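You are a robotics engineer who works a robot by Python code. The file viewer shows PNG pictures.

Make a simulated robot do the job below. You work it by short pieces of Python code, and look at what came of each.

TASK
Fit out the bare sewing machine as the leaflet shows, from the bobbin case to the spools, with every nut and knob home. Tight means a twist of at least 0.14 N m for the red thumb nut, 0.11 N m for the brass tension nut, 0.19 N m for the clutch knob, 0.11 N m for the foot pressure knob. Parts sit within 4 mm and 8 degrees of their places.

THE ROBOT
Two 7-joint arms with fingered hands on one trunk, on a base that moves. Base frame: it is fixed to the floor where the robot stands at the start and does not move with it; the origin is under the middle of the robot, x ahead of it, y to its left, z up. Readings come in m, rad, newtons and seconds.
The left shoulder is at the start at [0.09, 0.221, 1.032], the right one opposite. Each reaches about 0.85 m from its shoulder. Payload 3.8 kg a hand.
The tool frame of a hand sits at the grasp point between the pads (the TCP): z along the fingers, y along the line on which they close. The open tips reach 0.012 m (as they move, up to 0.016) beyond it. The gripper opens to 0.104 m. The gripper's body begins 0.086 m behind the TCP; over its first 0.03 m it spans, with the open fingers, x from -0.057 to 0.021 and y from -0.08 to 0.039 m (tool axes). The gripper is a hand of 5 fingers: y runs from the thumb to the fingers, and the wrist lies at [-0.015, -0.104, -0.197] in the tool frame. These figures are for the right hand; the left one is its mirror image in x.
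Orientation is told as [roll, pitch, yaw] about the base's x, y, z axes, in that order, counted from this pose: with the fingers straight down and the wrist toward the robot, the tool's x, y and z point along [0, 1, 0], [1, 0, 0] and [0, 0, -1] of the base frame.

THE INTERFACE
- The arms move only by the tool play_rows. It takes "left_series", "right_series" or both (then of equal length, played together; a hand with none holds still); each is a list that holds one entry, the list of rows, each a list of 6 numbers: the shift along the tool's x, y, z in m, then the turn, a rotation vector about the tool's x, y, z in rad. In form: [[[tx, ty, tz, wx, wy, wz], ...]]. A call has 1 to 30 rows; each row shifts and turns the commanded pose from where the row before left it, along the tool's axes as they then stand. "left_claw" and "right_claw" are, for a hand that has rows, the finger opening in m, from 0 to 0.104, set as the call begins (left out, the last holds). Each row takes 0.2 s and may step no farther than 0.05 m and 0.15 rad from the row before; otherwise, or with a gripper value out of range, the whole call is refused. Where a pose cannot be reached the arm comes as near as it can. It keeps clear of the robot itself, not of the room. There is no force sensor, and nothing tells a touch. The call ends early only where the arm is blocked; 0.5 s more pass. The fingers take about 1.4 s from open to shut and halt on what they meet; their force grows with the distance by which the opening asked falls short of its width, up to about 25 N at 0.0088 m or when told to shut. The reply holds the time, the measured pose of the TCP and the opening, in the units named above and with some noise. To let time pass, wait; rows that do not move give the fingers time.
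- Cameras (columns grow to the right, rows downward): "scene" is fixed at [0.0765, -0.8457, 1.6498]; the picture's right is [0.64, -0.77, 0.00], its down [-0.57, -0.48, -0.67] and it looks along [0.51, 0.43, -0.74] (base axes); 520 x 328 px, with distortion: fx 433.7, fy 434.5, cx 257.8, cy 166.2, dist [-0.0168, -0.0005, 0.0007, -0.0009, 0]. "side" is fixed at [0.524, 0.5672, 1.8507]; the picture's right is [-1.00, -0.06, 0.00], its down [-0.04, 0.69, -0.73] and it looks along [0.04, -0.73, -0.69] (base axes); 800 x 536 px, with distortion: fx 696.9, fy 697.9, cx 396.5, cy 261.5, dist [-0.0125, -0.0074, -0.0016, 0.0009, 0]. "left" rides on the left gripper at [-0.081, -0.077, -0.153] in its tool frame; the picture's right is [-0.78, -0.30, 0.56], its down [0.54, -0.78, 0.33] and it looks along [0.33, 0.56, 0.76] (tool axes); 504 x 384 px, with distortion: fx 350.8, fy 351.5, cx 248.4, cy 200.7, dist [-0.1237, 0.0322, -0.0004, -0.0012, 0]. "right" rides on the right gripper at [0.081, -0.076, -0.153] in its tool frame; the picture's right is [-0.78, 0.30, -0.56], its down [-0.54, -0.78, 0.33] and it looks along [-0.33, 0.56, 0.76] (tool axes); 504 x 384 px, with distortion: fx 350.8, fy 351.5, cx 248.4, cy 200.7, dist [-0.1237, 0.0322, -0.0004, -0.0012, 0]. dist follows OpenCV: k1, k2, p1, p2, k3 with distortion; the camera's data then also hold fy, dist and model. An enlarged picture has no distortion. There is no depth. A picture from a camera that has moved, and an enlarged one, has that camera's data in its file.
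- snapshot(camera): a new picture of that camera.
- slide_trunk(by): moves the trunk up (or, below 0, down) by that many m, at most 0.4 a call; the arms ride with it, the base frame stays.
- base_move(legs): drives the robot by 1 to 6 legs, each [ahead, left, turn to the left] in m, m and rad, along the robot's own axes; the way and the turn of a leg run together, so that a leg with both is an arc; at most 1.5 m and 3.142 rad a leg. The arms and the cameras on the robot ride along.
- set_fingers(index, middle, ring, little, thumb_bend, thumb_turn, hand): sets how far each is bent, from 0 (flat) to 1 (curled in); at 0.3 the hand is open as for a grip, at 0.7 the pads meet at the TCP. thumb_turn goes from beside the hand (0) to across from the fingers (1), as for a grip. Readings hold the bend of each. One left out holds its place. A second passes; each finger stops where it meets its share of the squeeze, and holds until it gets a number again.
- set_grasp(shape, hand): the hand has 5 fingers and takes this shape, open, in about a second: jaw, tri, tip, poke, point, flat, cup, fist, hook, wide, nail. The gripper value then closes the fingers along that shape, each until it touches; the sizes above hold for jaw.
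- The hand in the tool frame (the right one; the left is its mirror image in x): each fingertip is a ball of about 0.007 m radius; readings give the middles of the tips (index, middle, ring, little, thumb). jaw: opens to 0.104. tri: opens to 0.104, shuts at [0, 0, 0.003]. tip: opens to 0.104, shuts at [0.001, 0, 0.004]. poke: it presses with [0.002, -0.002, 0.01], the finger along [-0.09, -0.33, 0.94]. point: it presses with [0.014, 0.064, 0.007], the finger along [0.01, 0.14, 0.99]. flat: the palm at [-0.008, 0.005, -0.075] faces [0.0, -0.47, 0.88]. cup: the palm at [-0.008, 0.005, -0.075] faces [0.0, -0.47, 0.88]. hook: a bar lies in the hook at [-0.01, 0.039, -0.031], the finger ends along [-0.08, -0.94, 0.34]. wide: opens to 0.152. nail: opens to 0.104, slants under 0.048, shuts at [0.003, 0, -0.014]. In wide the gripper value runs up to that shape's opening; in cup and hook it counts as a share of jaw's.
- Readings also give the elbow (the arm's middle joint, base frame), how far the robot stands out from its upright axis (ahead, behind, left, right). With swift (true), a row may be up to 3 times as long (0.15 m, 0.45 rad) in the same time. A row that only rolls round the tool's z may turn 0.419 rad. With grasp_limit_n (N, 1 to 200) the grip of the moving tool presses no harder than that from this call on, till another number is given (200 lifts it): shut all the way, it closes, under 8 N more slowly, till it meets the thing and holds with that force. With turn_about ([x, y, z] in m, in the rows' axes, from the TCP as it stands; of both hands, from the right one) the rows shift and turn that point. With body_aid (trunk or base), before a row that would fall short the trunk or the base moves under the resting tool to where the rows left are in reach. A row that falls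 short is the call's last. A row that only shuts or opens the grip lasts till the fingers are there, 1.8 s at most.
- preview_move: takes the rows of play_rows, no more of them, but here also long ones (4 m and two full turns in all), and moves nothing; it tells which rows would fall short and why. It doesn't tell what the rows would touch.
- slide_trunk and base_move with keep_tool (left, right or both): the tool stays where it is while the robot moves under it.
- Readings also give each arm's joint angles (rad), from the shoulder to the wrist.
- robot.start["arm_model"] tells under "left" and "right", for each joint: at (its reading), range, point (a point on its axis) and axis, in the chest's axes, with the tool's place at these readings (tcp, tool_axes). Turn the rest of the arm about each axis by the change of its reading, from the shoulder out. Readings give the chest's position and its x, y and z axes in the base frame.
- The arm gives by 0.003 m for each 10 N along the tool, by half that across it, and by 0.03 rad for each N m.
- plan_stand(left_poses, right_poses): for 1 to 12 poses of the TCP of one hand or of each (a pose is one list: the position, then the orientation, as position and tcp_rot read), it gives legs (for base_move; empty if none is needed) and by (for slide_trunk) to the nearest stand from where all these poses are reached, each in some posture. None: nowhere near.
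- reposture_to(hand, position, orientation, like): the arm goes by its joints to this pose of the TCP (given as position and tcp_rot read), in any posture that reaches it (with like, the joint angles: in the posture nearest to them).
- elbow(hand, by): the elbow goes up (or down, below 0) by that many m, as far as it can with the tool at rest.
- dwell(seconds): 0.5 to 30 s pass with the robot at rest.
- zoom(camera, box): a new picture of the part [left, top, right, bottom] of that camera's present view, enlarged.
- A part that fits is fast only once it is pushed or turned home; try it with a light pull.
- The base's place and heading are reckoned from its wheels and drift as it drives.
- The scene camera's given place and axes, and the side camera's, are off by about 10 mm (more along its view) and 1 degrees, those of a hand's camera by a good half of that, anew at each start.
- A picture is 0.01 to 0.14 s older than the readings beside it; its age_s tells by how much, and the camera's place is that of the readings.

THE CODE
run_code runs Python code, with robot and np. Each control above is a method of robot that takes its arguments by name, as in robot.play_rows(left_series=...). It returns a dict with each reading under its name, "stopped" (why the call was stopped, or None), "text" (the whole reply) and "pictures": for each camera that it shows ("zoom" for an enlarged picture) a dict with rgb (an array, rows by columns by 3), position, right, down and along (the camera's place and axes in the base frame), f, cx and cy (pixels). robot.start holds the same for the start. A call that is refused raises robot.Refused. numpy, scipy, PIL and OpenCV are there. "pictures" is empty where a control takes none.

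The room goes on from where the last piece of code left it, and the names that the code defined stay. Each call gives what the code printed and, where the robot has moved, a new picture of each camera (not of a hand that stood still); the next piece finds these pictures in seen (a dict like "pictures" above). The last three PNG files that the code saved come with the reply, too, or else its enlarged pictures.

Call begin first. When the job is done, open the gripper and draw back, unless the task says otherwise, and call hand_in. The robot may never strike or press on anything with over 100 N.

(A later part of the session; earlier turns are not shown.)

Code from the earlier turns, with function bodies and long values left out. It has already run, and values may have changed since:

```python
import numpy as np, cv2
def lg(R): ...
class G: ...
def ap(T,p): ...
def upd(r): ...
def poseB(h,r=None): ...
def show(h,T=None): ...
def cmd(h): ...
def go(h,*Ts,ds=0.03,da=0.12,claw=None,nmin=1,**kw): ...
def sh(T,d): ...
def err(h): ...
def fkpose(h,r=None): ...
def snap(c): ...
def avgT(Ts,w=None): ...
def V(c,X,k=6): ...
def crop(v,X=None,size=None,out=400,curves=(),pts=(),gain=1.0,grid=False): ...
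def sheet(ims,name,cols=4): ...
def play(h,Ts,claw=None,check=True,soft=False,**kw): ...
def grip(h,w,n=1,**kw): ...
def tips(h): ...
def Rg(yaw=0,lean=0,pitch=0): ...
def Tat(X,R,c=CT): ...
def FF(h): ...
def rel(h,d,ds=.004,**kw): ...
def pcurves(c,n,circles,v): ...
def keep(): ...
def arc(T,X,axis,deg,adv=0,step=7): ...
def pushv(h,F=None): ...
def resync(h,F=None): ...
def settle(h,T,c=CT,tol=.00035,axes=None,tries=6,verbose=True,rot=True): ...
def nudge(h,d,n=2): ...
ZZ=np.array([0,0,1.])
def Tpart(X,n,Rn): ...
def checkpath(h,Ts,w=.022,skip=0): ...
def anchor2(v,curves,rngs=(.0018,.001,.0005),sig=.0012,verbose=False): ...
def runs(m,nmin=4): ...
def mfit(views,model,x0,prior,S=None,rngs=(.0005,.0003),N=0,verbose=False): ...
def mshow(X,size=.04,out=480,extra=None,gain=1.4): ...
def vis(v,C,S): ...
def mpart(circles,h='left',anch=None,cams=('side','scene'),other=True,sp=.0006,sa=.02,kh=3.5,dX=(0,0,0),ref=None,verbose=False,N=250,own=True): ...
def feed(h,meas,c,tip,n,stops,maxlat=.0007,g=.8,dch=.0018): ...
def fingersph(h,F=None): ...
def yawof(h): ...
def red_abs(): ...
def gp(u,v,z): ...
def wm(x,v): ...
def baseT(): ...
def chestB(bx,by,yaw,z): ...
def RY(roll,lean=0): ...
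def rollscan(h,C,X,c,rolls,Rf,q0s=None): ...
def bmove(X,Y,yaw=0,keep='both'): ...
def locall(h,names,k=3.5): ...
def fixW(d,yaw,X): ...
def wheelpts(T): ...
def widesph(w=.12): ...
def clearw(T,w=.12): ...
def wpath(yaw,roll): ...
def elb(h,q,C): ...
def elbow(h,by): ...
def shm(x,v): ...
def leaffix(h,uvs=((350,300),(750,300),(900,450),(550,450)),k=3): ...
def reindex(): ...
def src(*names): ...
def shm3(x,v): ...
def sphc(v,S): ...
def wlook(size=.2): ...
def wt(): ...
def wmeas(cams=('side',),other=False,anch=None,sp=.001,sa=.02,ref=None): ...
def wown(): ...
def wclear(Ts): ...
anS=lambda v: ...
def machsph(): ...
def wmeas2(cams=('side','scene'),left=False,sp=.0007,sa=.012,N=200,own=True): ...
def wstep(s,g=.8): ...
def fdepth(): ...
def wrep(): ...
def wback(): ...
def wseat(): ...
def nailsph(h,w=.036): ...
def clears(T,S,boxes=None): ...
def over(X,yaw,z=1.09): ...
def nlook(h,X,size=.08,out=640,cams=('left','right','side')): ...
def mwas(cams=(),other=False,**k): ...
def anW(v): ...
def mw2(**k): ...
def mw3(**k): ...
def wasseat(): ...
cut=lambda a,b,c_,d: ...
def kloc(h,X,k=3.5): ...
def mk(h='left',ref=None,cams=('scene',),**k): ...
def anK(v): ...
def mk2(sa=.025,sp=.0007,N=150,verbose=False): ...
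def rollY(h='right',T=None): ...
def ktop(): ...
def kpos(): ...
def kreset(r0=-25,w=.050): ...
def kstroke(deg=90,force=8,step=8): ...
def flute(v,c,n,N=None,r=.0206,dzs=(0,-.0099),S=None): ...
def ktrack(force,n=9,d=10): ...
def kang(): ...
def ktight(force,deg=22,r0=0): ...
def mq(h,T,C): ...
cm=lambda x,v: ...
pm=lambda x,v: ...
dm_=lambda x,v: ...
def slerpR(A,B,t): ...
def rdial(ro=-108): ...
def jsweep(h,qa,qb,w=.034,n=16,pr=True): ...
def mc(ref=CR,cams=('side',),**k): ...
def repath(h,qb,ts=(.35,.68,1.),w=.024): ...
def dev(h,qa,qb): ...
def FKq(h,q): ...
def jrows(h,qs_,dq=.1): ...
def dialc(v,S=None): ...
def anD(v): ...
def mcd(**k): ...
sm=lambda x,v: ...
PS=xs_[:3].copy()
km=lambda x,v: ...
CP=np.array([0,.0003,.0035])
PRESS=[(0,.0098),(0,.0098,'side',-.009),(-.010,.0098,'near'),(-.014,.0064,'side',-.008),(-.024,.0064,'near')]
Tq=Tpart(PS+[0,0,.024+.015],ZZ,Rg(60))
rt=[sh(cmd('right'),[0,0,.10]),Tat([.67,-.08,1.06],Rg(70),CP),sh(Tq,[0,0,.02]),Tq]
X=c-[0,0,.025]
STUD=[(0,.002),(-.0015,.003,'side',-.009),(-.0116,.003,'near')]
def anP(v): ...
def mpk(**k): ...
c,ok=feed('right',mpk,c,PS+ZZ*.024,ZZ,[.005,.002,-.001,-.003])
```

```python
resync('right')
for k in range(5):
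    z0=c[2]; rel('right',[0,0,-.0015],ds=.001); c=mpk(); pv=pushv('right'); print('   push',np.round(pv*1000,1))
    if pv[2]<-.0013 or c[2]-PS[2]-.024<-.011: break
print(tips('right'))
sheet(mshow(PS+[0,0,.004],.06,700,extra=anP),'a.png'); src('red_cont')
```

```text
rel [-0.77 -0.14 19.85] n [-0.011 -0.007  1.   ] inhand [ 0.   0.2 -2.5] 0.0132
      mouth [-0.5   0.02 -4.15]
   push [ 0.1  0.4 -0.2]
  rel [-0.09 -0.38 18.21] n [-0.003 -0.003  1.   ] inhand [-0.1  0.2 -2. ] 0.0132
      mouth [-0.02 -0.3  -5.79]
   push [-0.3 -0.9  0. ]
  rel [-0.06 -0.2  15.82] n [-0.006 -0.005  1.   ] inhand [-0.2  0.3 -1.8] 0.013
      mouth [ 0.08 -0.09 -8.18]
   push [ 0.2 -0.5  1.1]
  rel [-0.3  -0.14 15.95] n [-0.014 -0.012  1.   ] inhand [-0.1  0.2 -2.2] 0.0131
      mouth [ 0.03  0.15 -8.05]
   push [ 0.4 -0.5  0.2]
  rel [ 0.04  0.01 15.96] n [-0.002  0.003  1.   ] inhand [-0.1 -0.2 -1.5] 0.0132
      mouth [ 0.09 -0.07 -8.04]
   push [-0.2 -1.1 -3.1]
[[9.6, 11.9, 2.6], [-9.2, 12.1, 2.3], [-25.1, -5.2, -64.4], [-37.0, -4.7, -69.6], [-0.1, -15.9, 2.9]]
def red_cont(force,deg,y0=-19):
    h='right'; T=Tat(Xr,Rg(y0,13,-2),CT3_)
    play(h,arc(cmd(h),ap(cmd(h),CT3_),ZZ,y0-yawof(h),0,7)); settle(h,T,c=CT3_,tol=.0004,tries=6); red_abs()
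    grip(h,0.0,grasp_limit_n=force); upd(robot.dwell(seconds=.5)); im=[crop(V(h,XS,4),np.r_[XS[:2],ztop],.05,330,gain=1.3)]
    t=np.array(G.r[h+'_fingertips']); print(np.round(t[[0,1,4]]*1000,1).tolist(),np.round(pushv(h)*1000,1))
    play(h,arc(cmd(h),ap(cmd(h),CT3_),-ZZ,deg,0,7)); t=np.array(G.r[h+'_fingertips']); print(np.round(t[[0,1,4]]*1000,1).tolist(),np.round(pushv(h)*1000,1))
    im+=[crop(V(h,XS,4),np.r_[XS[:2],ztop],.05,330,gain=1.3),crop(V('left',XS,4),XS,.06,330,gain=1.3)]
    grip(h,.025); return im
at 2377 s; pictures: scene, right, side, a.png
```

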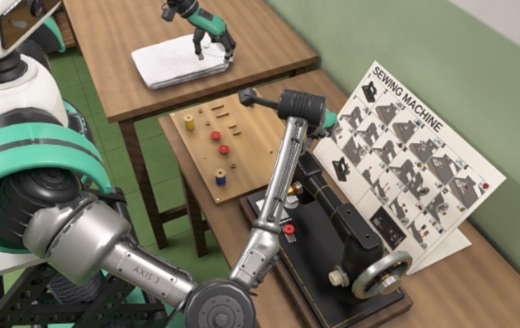

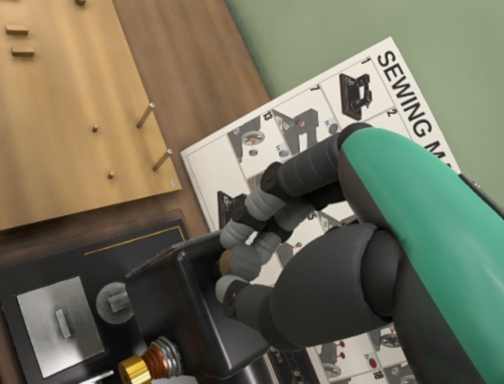

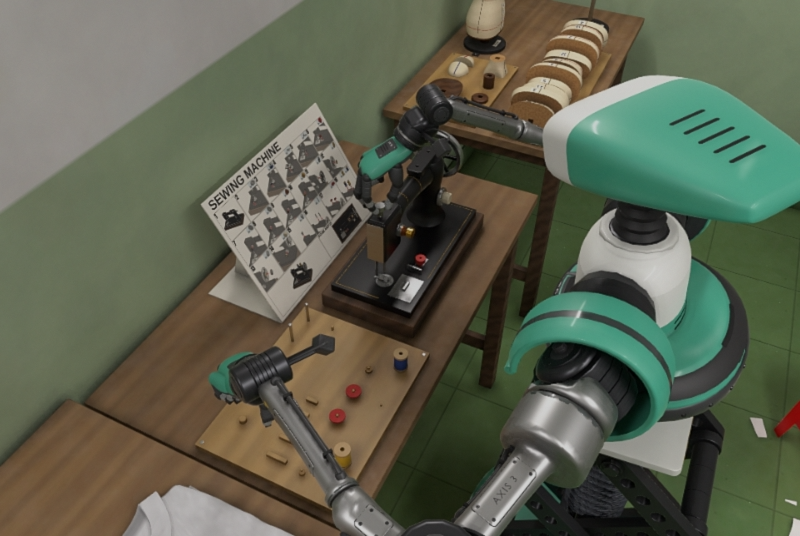

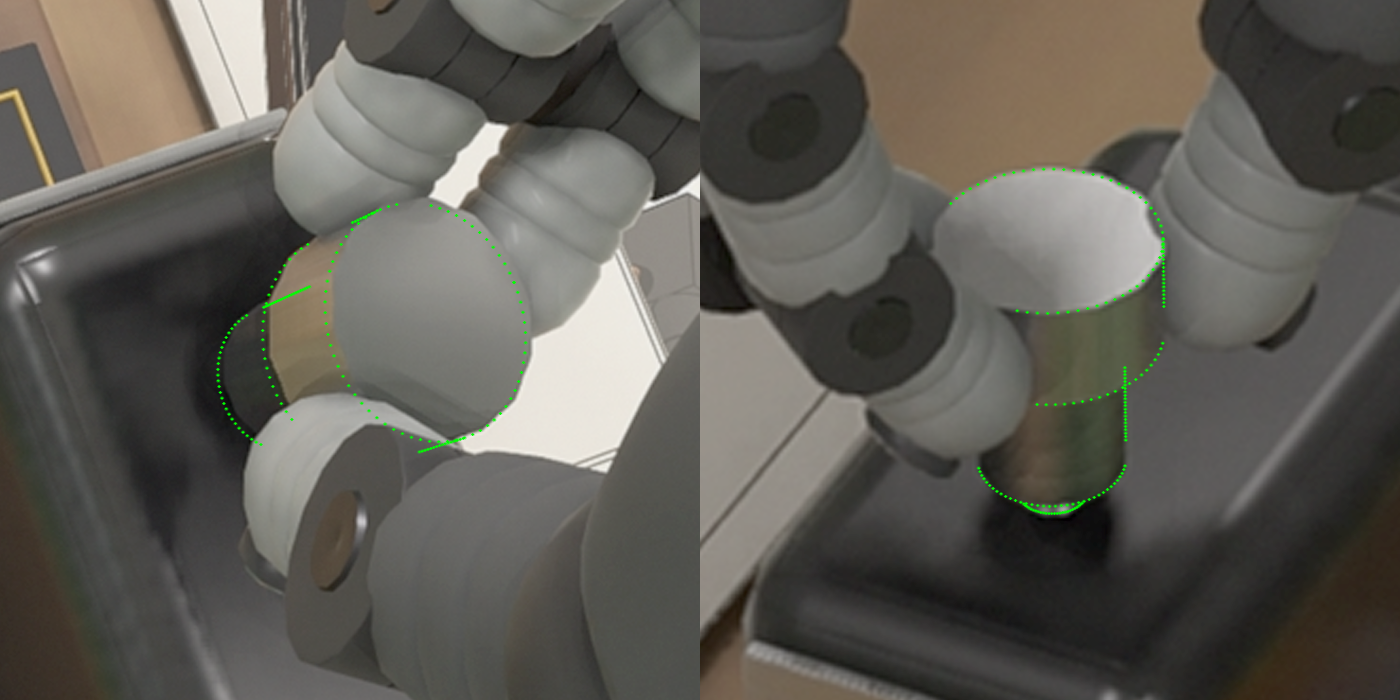

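```python
G.pz=c[2]
def ptop(): return np.r_[PS[:2],G.pz]
def ppos(show_=False):
    v=V('side',ptop()); S=fingersph('right')
    x=mfit([v],lambda x,v:pcurves(np.r_[x[0],PS[1],x[1]],ZZ,PRESS[:3],v),[PS[0],G.pz],[.0002,.0005],S,N=60); G.pz=x[1]; G.pv=v; G.px=np.r_[x[0],PS[1],x[1]]
    return round((G.pz-.024-PS[2])*1000,2)
def preset(y0=90,w=.027,tol=.0006):
    h='right'; grip(h,w,n=1)
    play(h,arc(cmd(h),ptop(),ZZ,y0-yawof(h),0,8))
    settle(h,Tat(ptop()-[0,0,.005],Rg(y0),CP),c=CP,tol=tol,tries=4,verbose=False); return ppos()
def pstroke(deg=90,force=6,step=8):
    h='right'; grip(h,0.0,grasp_limit_n=force)
    play(h,arc(cmd(h),ptop(),-ZZ,deg,.001*deg/360,step)); t=np.array(G.r[h+'_fingertips'])
    return np.round(pushv(h)*1000,1),np.round(t[[0,1,4]]*1000,1).tolist()
nudge('right',[0,.0005,.0015]); print(np.round(pushv('right')*1000,1))
play('right',arc(cmd('right'),ptop(),-ZZ,45,.0002,6)); print(np.round(pushv('right')*1000,1),tips('right'),ppos())
ims=mshow(ptop()-[0,0,.012],.06,500)
grip('right',.027); print(ppos(),np.round(pushv('right')*1000,1)); ims+=mshow(ptop()-[0,0,.012],.06,500)
resync('right'); print(preset(90)); ims+=mshow(ptop()-[0,0,.012],.06,500)
ims.append(crop(V('right',ptop(),3.5),ptop(),.06,500,pts=[ptop()],gain=1.3)); sheet(ims,'a.png',4)
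```

```text
[ 0.7 -0.7 -0.6]
[-0.3 -0.3 -0.4] [[9.3, 12.1, 3.9], [-9.3, 13.3, 3.2], [-25.1, -5.2, -64.4], [-37.0, -4.7, -69.6], [-0.5, -14.0, 2.6]] -8.05
-8.05 [ 0.4 -0.7  0.2]
-8.07
at 2387 s; pictures: scene, right, side, a.png
```

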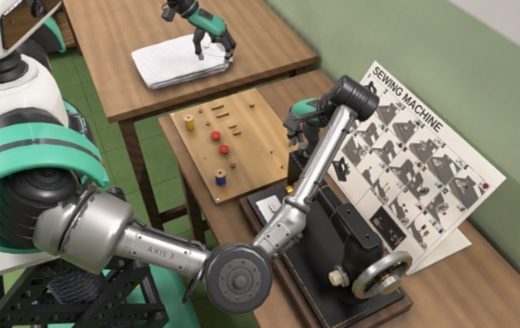

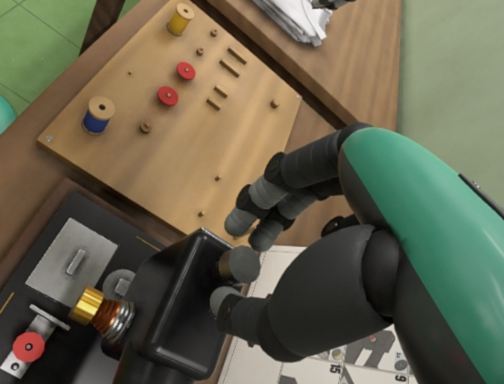

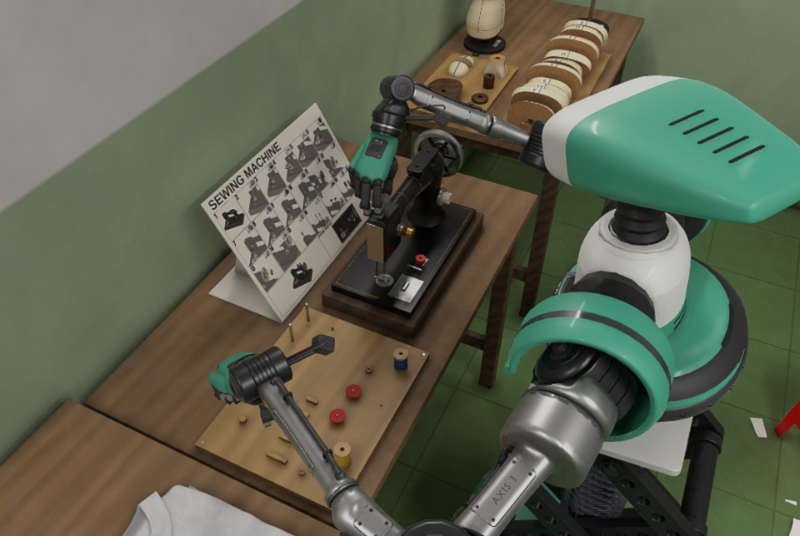

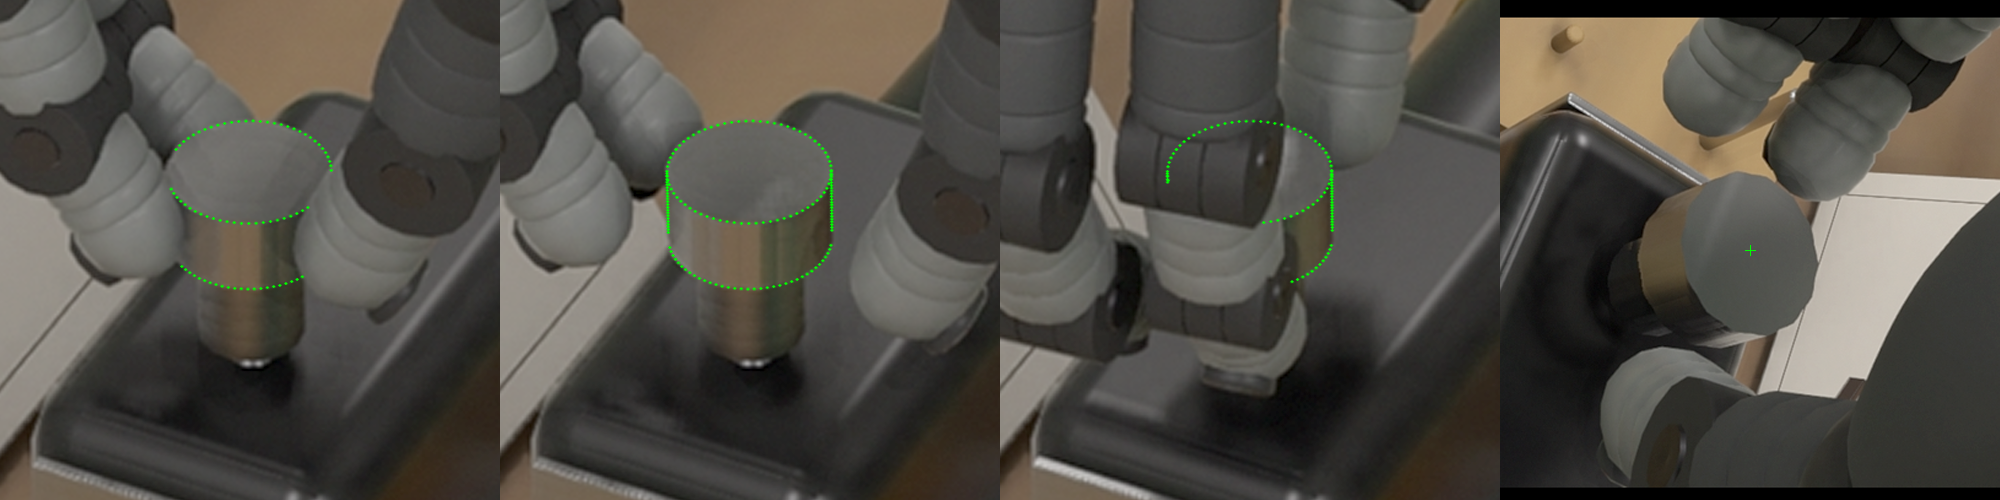

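```python
def preset(y0=90,w=.027,tol=.0006):
    h='right'; grip(h,w,n=1); z=ppos() if yawof(h)<50 else None
    play(h,arc(cmd(h),ptop(),ZZ,y0-yawof(h),0,8))
    settle(h,Tat(ptop()-[0,0,.005],Rg(y0),CP),c=CP,tol=tol,tries=4,verbose=False); return z
def pstroke(deg=90,force=6,step=8,push=0):
    h='right'; grip(h,0.0,grasp_limit_n=force)
    T=sh(cmd(h),[0,0,-push])
    play(h,[T]+arc(T,ptop(),-ZZ,deg,.001*deg/360,step)); t=np.array(G.r[h+'_fingertips'])
    return np.round(pushv(h)*1000,1),np.round(t[[0,1,4]]*1000,1).tolist()
ims=[]
for k in range(4):
    print(pstroke(90,7,push=.0008)); print(preset(90)); ims+=mshow(ptop()-[0,0,.012],.05,400)
sheet(ims,'a.png',4)
```

```text
(array([ 1.7, -1.8, -0.1]), [[9.1, 10.3, 4.2], [-9.2, 11.3, 3.2], [0.8, -15.0, 3.2]])
-8.34
(array([-0.2, -1. , -0.9]), [[9.1, 11.1, 3.5], [-8.4, 12.8, 4.2], [-0.6, -14.0, 3.7]])
-8.58
(array([-1.1, -1.3, -0.4]), [[9.0, 11.9, 4.6], [-8.2, 12.8, 4.3], [0.4, -14.9, 2.9]])
-8.84
(array([-0.9,  0.1, -0.4]), [[7.7, 11.8, 3.6], [-9.0, 13.2, 3.8], [-0.1, -14.1, 2.4]])
-9.08
at 2424 s; pictures: scene, side, a.png
```

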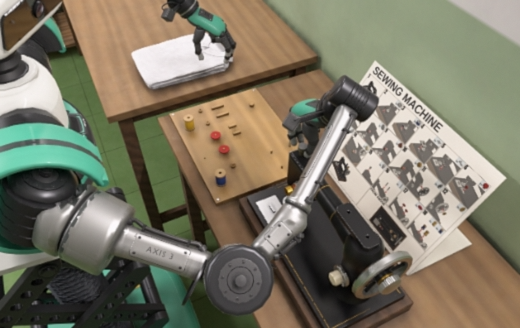

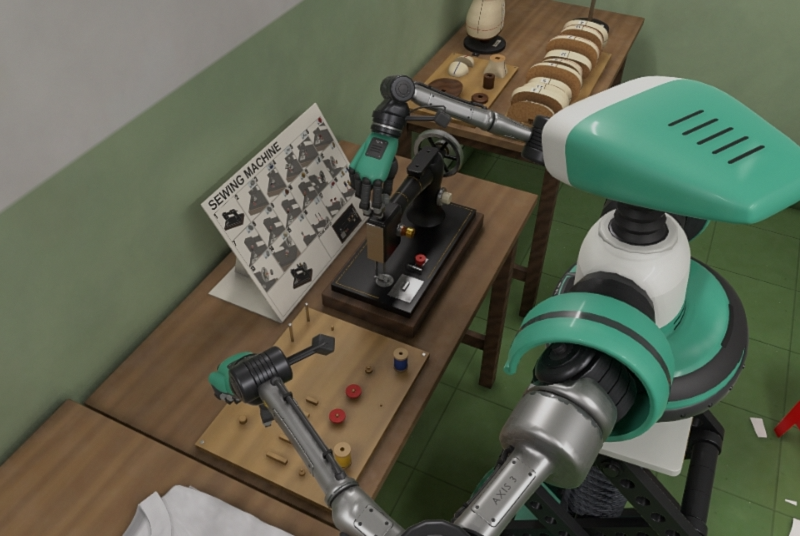

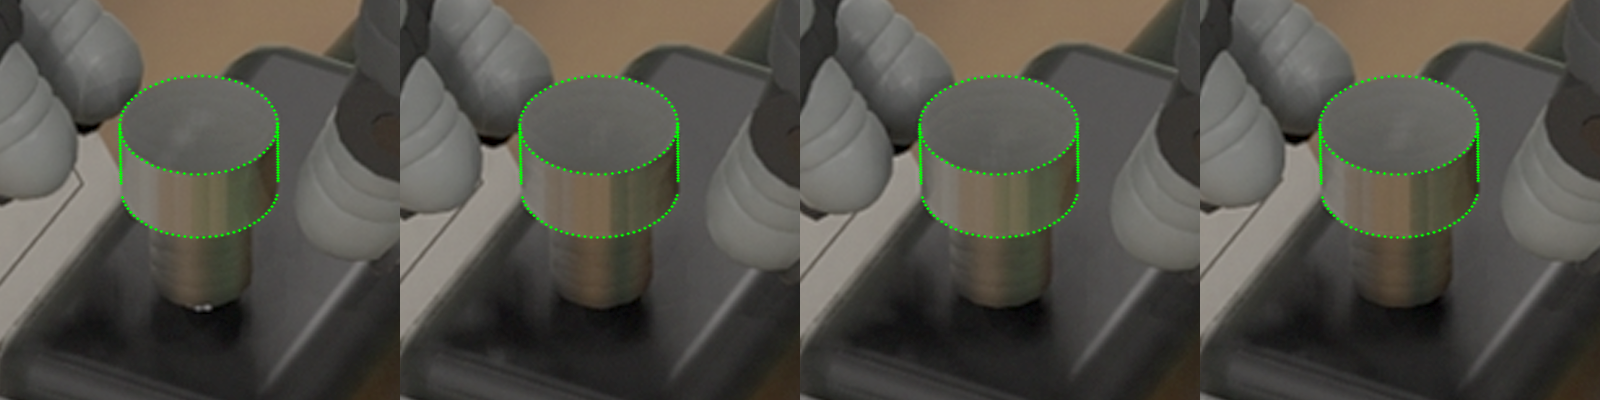

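```python
z0=-9.08; ims=[]
for k in range(12):
    s=pstroke(90,7,push=.0003); z=preset(90); print(k,z,s)
    if z0-z<.17: break
    z0=z
ims+=mshow(ptop()-[0,0,.012],.05,500)
sheet(ims,'a.png',4)
```

```text
0 -9.35 (array([-0.5, -0.7,  0.7]), [[9.6, 12.4, 4.3], [-9.4, 11.8, 5.4], [0.1, -14.5, 3.4]])
1 -9.57 (array([-0.9, -1.2,  0.3]), [[9.7, 12.3, 4.3], [-8.0, 14.1, 4.1], [0.4, -14.3, 3.3]])
2 -9.96 (array([-0.2, -0.3, -0.6]), [[8.9, 11.4, 4.2], [-9.3, 13.4, 4.3], [0.4, -14.3, 3.2]])
3 -10.19 (array([-0.2, -1.4,  0.1]), [[8.8, 11.8, 4.1], [-9.0, 14.2, 4.3], [-0.6, -14.3, 3.0]])
4 -10.45 (array([ 0.6, -1.6,  0.6]), [[10.1, 13.2, 4.7], [-8.5, 13.3, 2.9], [0.9, -13.8, 2.3]])
5 -10.58 (array([ 0.1, -0.3,  0. ]), [[9.4, 11.7, 4.1], [-8.6, 12.8, 5.4], [1.5, -13.7, 3.9]])
at 2485 s; pictures: scene, side, a.png
```

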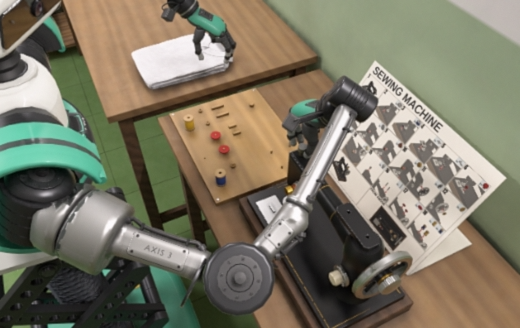

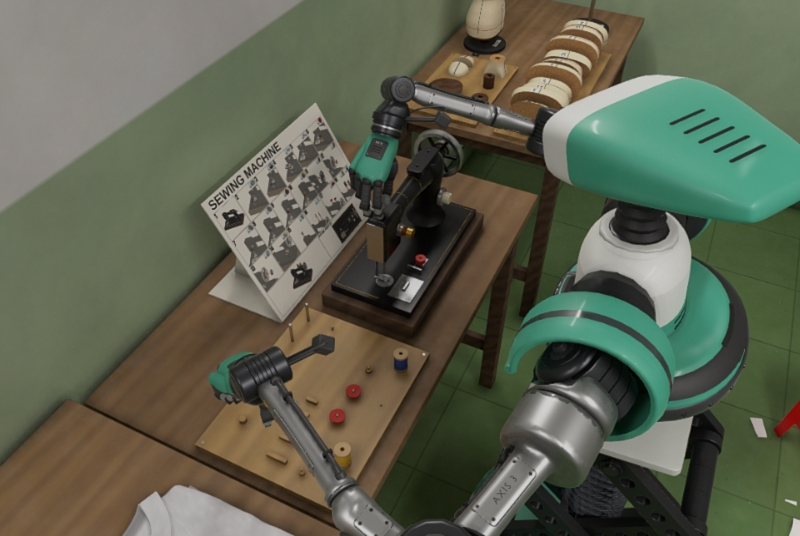

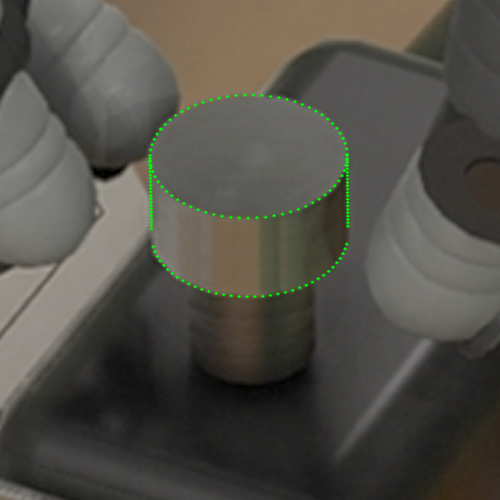

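```python
zs=[-10.45,-10.58]; ims=[]
for k in range(9):
    s=pstroke(90,7,push=.0003); z=preset(90); print(k,z,s); zs.append(z); ims+=mshow(ptop()-[0,0,.012],.04,330)
    if zs[-3]-z<.25: break
sheet(ims,'a.png',5)
```

```text
0 -10.84 (array([ 0.1, -2.1, -0.8]), [[9.2, 11.9, 4.0], [-8.2, 11.3, 3.8], [1.3, -13.5, 3.6]])
1 -11.1 (array([-0.7, -1.1,  0. ]), [[8.8, 11.2, 4.1], [-10.0, 12.6, 4.1], [1.4, -14.8, 2.8]])
2 -11.34 (array([-0.8, -1.4,  0.1]), [[8.9, 10.2, 5.3], [-8.6, 12.6, 3.0], [1.2, -15.2, 3.1]])
3 -11.6 (array([ 0.1, -0.2, -0.8]), [[9.7, 11.4, 3.5], [-8.7, 13.9, 3.1], [-1.2, -14.7, 1.7]])
4 -11.84 (array([-0.5,  0.2, -0.9]), [[8.4, 12.1, 5.3], [-9.0, 12.7, 5.5], [0.2, -13.5, 3.4]])
5 -11.95 (array([-0.1, -1.6, -0.4]), [[9.2, 13.3, 4.1], [-9.1, 12.1, 3.7], [-2.4, -11.6, 2.5]])
6 -11.95 (array([-0.4, -1.5, -0.7]), [[9.5, 11.8, 2.4], [-8.5, 14.6, 3.3], [-1.7, -12.8, 2.8]])
at 2556 s; pictures: scene, side, a.png
```

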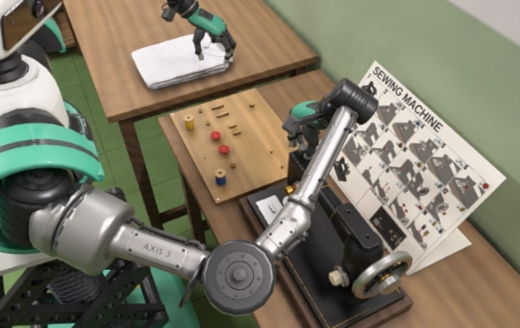

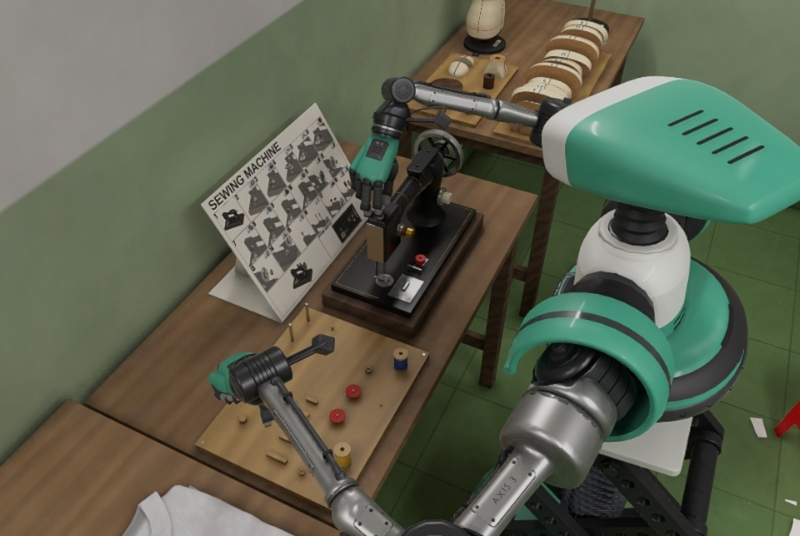

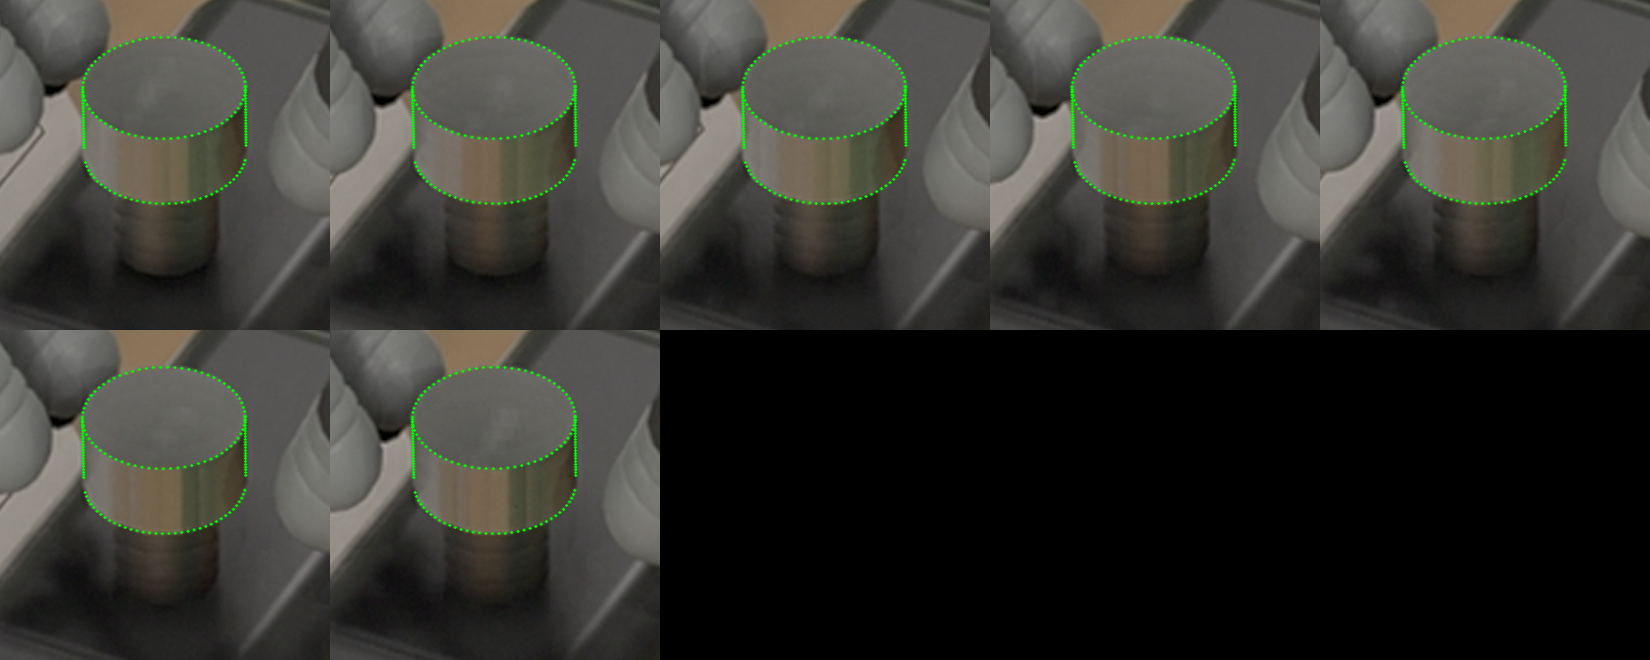

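```python
def pang(N=16,cams=('right',)):
    X=ptop(); S=fingersph('right'); out=[]
    for c in cams:
        v=V(c,X,5 if c=='right' else 6)
        if c=='right': v=anchor2(v,[C[i:j] for C in pcurves(X,ZZ,PRESS[:1],v) for i,j in runs(vis(v,C,S))])
        out.append(flute(v,X,ZZ,N,r=.0098,dzs=(0,),S=S)); G.pv=v
    return out
X=ptop(); S=fingersph('right'); v=V('right',X,5); v=anchor2(v,[C[i:j] for C in pcurves(X,ZZ,PRESS[:1],v) for i,j in runs(vis(v,C,S))])
print([(N,flute(v,X,ZZ,N,r=.0098,dzs=(0,),S=S)) for N in (12,14,15,16,18,20,24)])
for k in range(3): print(pang())
sheet([crop(v,X,.035,700,gain=1.3)],'a.png')
```

```text
[(12, (22.04, 0.028)), (14, (2.03, 0.139)), (15, (12.35, 0.011)), (16, (9.55, 0.005)), (18, (0.93, 0.021)), (20, (5.63, 0.005)), (24, (6.6, 0.013))]
[(9.71, 0.004)]
[(9.28, 0.005)]
[(9.28, 0.005)]
at 2556 s; pictures: a.png
```

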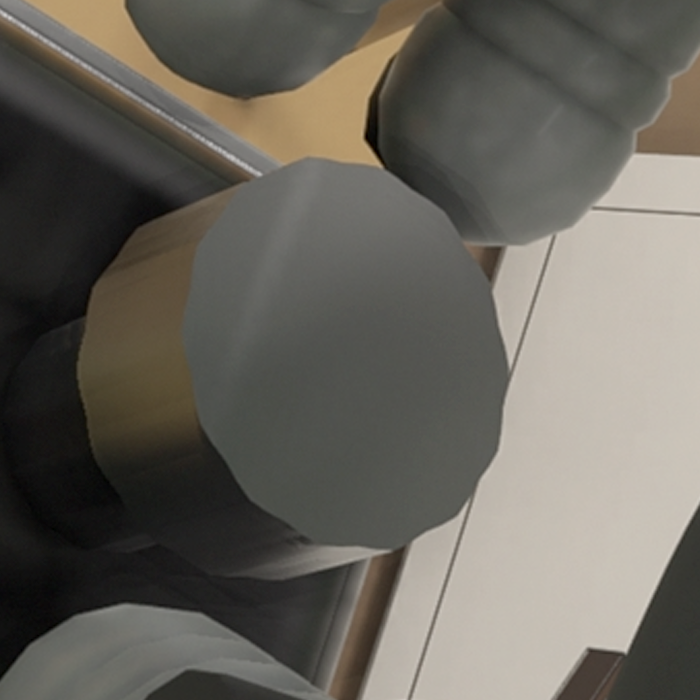

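```python
PER=360/14
def pa(): a,amp=pang(14)[0]; return a,amp
def ptight(force,deg=30,y0=70):
    h='right'; a0,m0=pa(); grip(h,0.0,grasp_limit_n=force); upd(robot.dwell(seconds=.5)); a1,m1=pa()
    play(h,arc(cmd(h),ptop(),-ZZ,deg,0,5)); a2,m2=pa(); t=np.round(np.array(G.r[h+'_fingertips'])[[0,1,4]]*1000,1).tolist(); pv=np.round(pushv(h)*1000,1); e1=err(h)[1]
    z=preset(y0); a3,m3=pa(); f=lambda a:round(-((a-a0+PER-4)%PER-PER+4),1)
    print(force,'closed',f(a1),'end',f(a2),'released',f(a3),(m0,m1,m2,m3),'z',z,t,pv,e1)
print(pa()); preset(70); print(pa())
ptight(7,25); ptight(10,25); ptight(10,25)
```

```text
(2.0, 0.139)
(2.2, 0.118)
7 closed -1.8 end -0.9 released -0.9 (0.118, 0.103, 0.086, 0.1) z -11.92 [[9.6, 9.8, 3.1], [-8.2, 13.4, 3.9], [-2.6, -13.9, 2.4]] [ 1.2 -0.7 -1.4] [ 0.24 -0.15  0.08]
10 closed 0.3 end 0.9 released -0.1 (0.105, 0.072, 0.1, 0.103) z -11.91 [[9.1, 10.4, 2.6], [-9.4, 13.3, 3.2], [-2.4, -13.6, 3.4]] [ 0.5 -1.  -0.8] [0.12 0.14 0.37]
10 closed -1.0 end -0.0 released -0.2 (0.104, 0.068, 0.106, 0.112) z -11.93 [[9.4, 10.0, 3.4], [-8.7, 13.1, 3.5], [-2.8, -14.1, 1.4]] [ 1.2 -0.2 -1.1] [0.1 0.3 0. ]
at 2580 s; pictures: scene, right, side, 6106_zoom.png, 6109_zoom.png, 6125_zoom.png
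```

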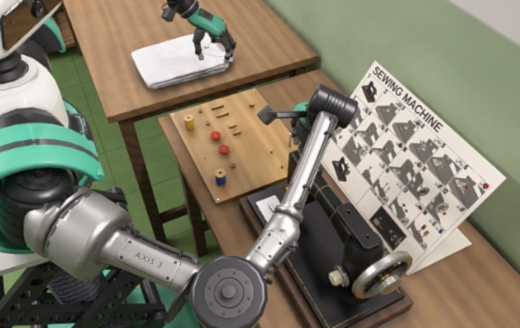

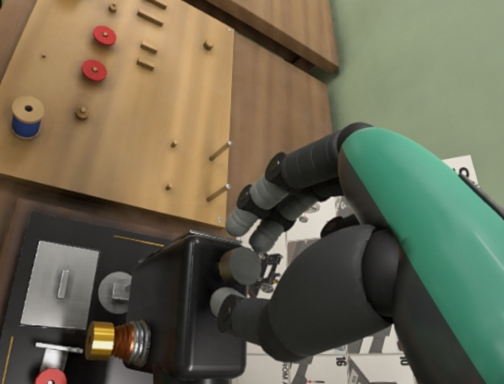

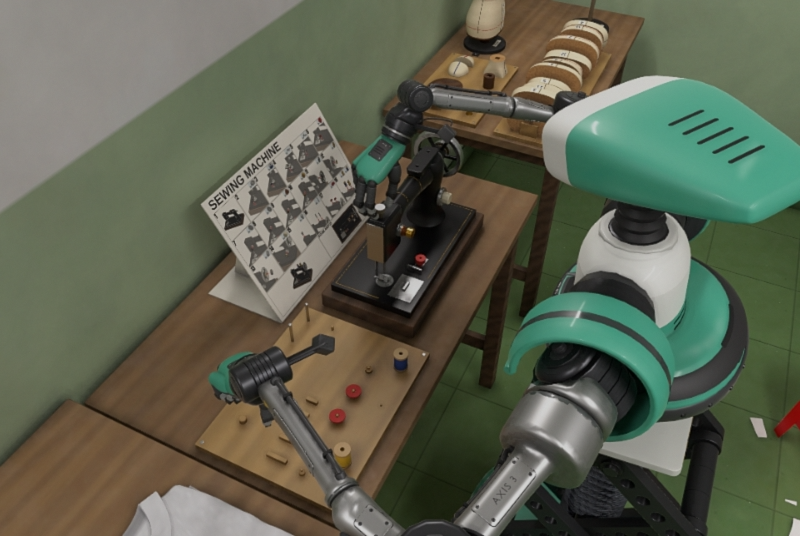

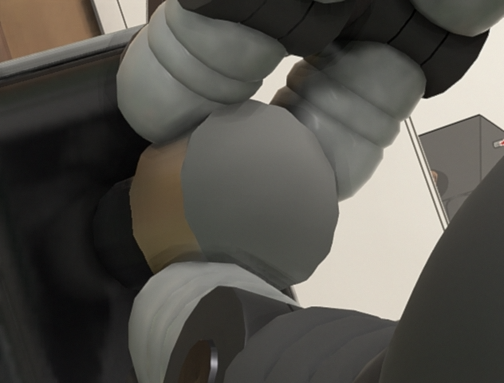

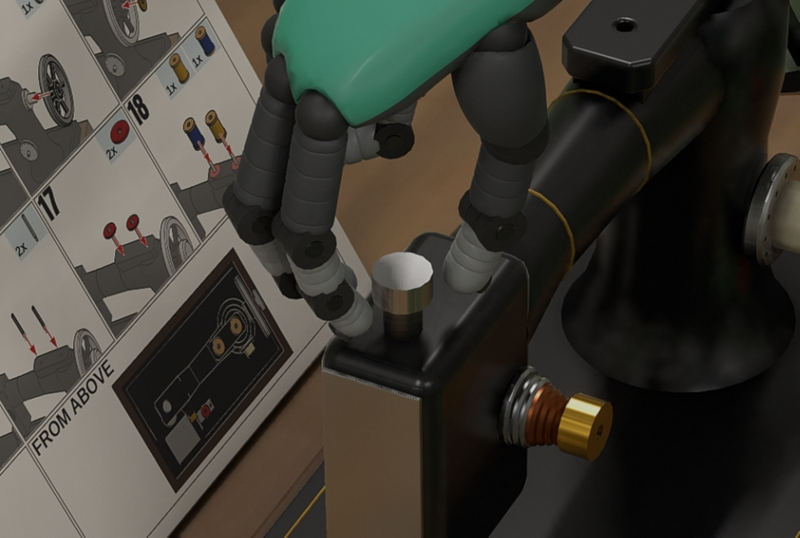

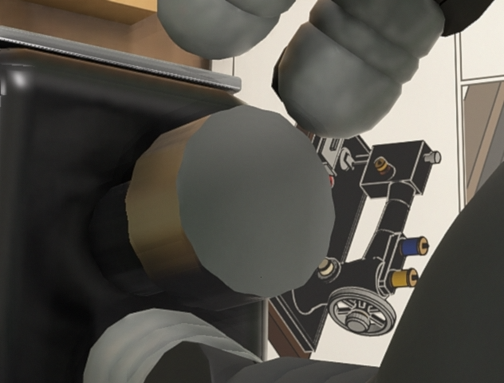

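```python
ptight(14,19); ptight(18,19); ptight(18,19)
sheet([crop(G.pv,ptop(),.035,500,gain=1.3)],'a.png')
```

```text
14 closed 1.1 end 0.6 released 1.0 (0.112, 0.069, 0.097, 0.085) z None [[8.9, 8.2, 3.6], [-8.1, 11.6, 3.9], [-1.5, -14.8, 2.8]] [ 0.3 -0.6  0.1] [0.07 0.01 0.41]
18 closed -1.4 end -2.2 released -0.3 (0.082, 0.095, 0.09, 0.108) z None [[9.9, 9.8, 2.9], [-7.8, 14.4, 4.2], [-2.2, -13.3, 3.0]] [ 1.1  0.8 -0.9] [-0.02  0.24 -0.  ]
18 closed 0.7 end -0.1 released 1.1 (0.11, 0.073, 0.107, 0.122) z None [[9.3, 9.5, 4.7], [-8.2, 12.2, 5.1], [-3.3, -12.9, 2.4]] [ 0.8 -1.4  0.6] [-0.04  0.37  0.4 ]
at 2603 s; pictures: scene, side, a.png
```

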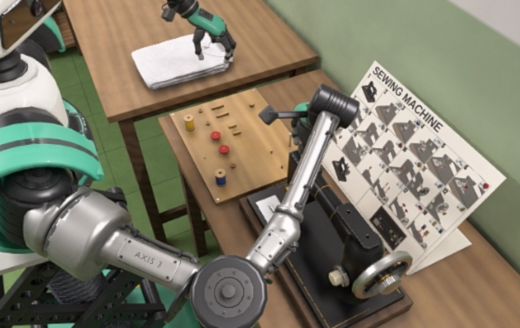

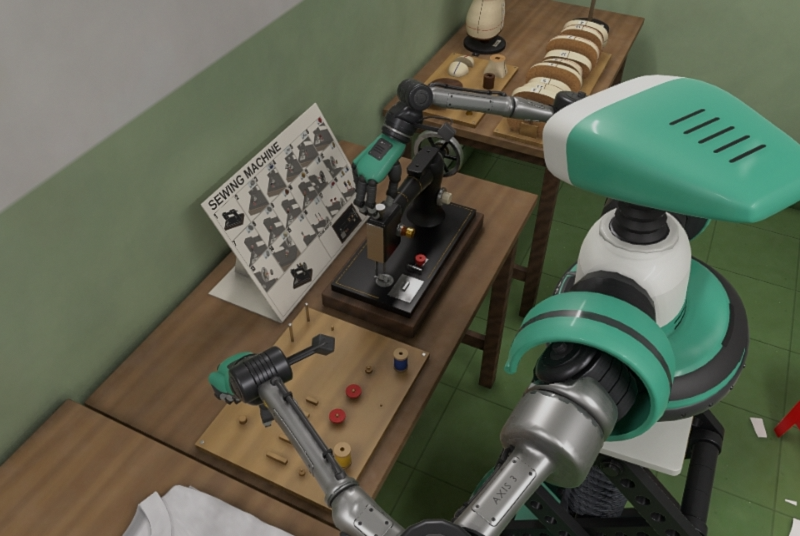

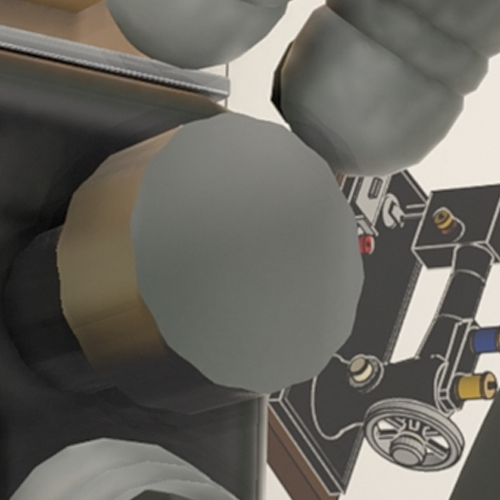

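```python
print(pa()); ptight(20,40); print(pa()); ptight(20,40); print(pa())
sheet([crop(G.pv,ptop(),.035,500,gain=1.3)],'a.png')
```

```text
(1.26, 0.122)
20 closed 0.0 end 16.5 released 18.4 (0.122, 0.065, 0.107, 0.081) z -11.94 [[8.5, 8.0, 2.9], [-9.7, 13.6, 4.2], [-6.4, -12.2, 1.8]] [ 1.1 -2.6  0.2] [-0.35  0.11  0.11]
(8.55, 0.081)
20 closed -0.1 end -1.4 released -2.3 (0.081, 0.048, 0.094, 0.064) z -11.95 [[8.7, 7.1, 2.7], [-7.8, 13.3, 3.1], [-5.8, -11.9, 1.3]] [ 2.  -1.8 -0. ] [-0.09  0.43  0.46]
(10.8, 0.065)
at 2618 s; pictures: scene, side, a.png
```

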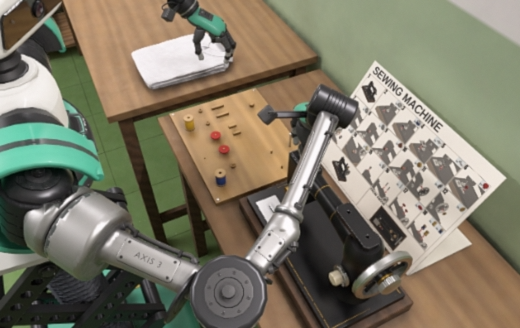

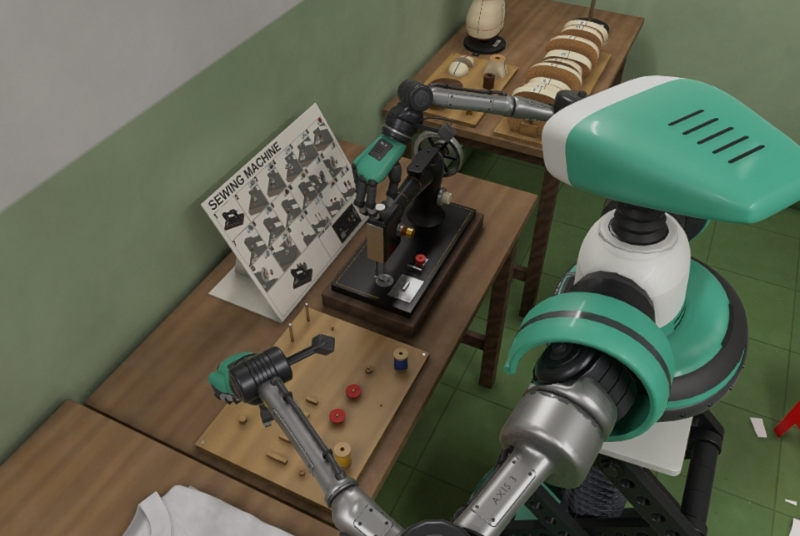

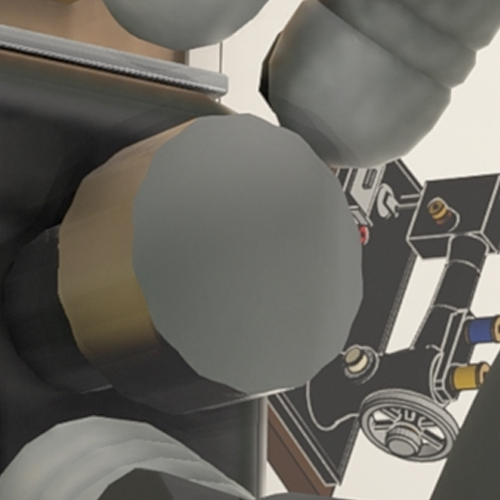

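```python
def camrot(a,b,mask=None):
    g=lambda v:cv2.cvtColor(v['rgb'],cv2.COLOR_RGB2GRAY)
    m=np.full(g(a).shape,255,np.uint8) if mask is None else mask
    p=cv2.goodFeaturesToTrack(g(a),300,.01,5,mask=m); q,st,_=cv2.calcOpticalFlowPyrLK(g(a),g(b),p,None,winSize=(21,21))
    return p[st[:,0]==1,0],q[st[:,0]==1,0]
def qavg(h,n=12):
    return np.mean([upd(robot.snapshot(camera='scene'))[h+'_joints'] if h+'_joints' in G.r else 0 for k in range(n)],0)
print([k for k in G.r.keys()]); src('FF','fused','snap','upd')
```

```text
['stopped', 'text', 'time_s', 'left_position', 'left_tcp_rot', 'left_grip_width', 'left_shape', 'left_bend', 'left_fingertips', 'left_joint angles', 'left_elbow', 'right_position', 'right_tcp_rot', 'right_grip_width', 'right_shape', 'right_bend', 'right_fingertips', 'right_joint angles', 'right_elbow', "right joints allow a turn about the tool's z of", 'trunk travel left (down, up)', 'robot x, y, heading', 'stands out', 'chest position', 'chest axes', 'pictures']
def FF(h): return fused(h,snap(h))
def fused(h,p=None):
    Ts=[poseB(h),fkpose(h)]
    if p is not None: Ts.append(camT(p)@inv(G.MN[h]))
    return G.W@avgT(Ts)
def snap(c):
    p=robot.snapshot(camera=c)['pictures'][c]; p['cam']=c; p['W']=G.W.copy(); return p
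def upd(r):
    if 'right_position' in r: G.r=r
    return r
at 2618 s; pictures: none, as the robot has not moved
```

```python
def pavg(h,n=14):
    Ts=[];qs=[]
    for k in range(n):
        r=upd(robot.dwell(seconds=.5)); Ts+=[poseB(h),fkpose(h)]; qs.append(r[h+'_joint angles'])
    W_=np.array([lg(T[:3,:3]@Ts[0][:3,:3].T) for T in Ts])
    return G.W@avgT(Ts),np.mean(qs,0),np.degrees(W_[0::2].std(0)),np.degrees(W_[1::2].std(0)),np.std(qs,0)
h='right'
a0=pa(); grip(h,0.0,grasp_limit_n=20); upd(robot.dwell(seconds=.5))
play(h,arc(cmd(h),ptop(),-ZZ,36,0,5)); print(tips(h))
va=snap(h); A=pavg(h,8); vb=snap(h); print(tips(h))
grip(h,.027); B=pavg(h,8); vc=snap(h)
print('rot loaded-released (deg, M)',np.round(np.degrees(lg(A[0][:3,:3]@B[0][:3,:3].T)),3),'shift',np.round((A[0][:3,3]-B[0][:3,3])*1000,2)); print(np.round(np.degrees(A[1]-B[1]),3),A[2:],B[2:])
z=preset(70); print(a0,pa(),z)
sheet([va['rgb'],vb['rgb'],vc['rgb']],'a.png',3)
```

```text
[[8.9, 6.5, 3.3], [-9.0, 14.3, 3.6], [-24.3, -4.5, -64.6], [-36.6, -5.1, -70.0], [-5.3, -12.0, 2.1]]
[[9.0, 10.3, 3.3], [-9.4, 13.0, 4.0], [-24.3, -4.5, -64.6], [-36.6, -5.1, -70.0], [-0.8, -12.7, 1.5]]
rot loaded-released (deg, M) [0.002 0.005 0.404] shift [-0.99  0.72 -0.55]
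[-0.158  0.158  0.     0.115  0.279  0.229 -0.437] (array([0.0328, 0.0506, 0.123 ]), array([0.0529, 0.0161, 0.106 ]), array([0.0004, 0.0007, 0.    , 0.0012, 0.0003, 0.    , 0.0018])) (array([0., 0., 0.]), array([0.0321, 0.0064, 0.0443]), array([0.   , 0.   , 0.   , 0.   , 0.   , 0.   , 0.001]))
(10.84, 0.064) (13.15, 0.083) -11.96
at 2633 s; pictures: scene, side, a.png
```

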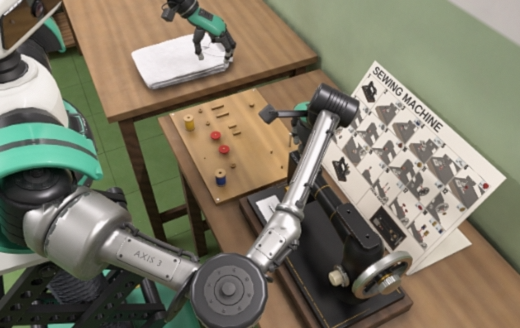

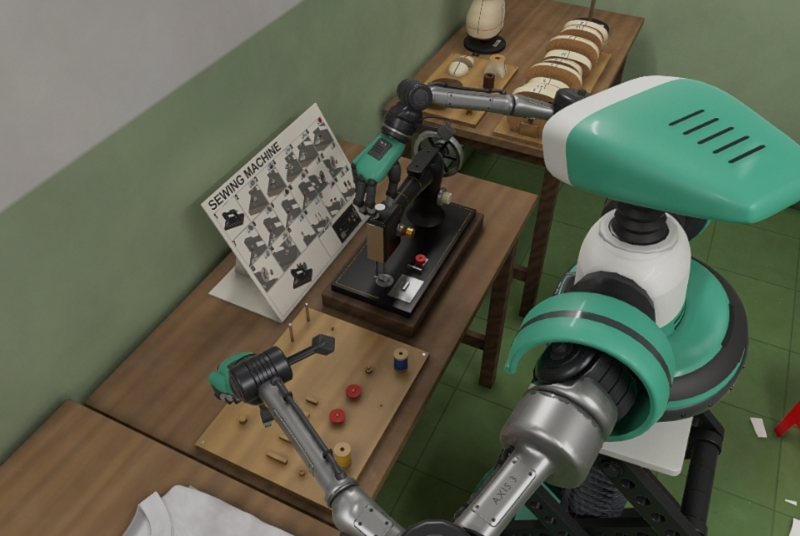

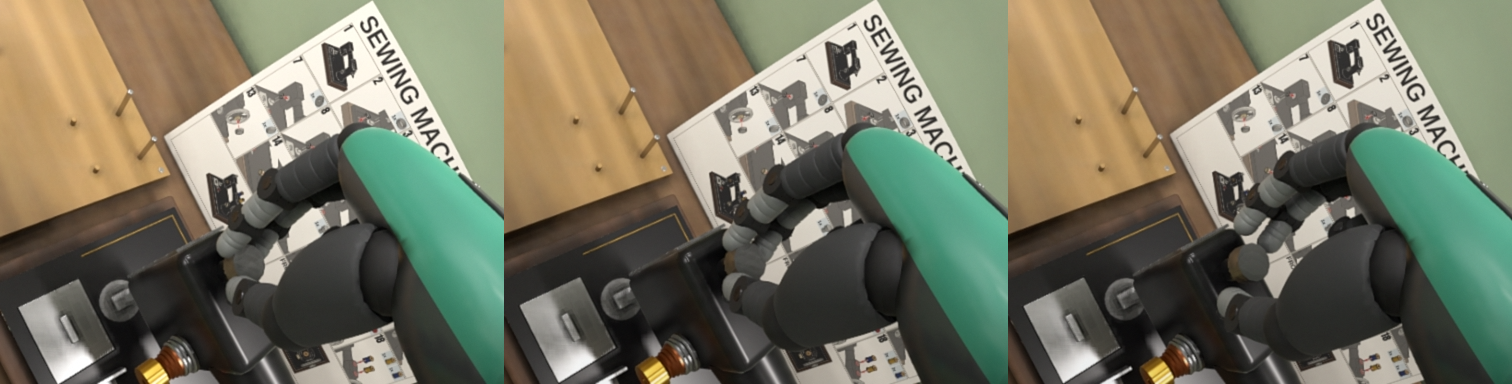

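```python
grip('right',.034); rel('right',[0,0,.05],ds=.012)
G.box=[b for b in G.box if not (abs(b[0][0]-.615)<1e-6 and abs(b[0][1]-.05)<1e-6)]
G.box.append(([.745,-.227,.98],[.765,-.207,1.007])); keep()
PIN=[np.array([.8518,-.011,.8248]),np.array([.852,-.07,.8248])]
ims=[]
for X in PIN:
    Xm=X-[0,0,.025]
    for c in ('side','scene','right'):
        try: ims.append(crop(V(c,Xm),Xm,.08,560,gain=1.2,pts=[X,X-[0,0,.0505]]))
        except Exception as e: print(c,e)
sheet(ims,'a.png',3)
from PIL import Image
L=Image.open('leaflet.png'); L.crop((1060,810,1740,1140)).resize((1836,891),Image.BICUBIC).save('b.png')
```

```text
at 2636 s; pictures: scene, right, side, a.png, b.png
```

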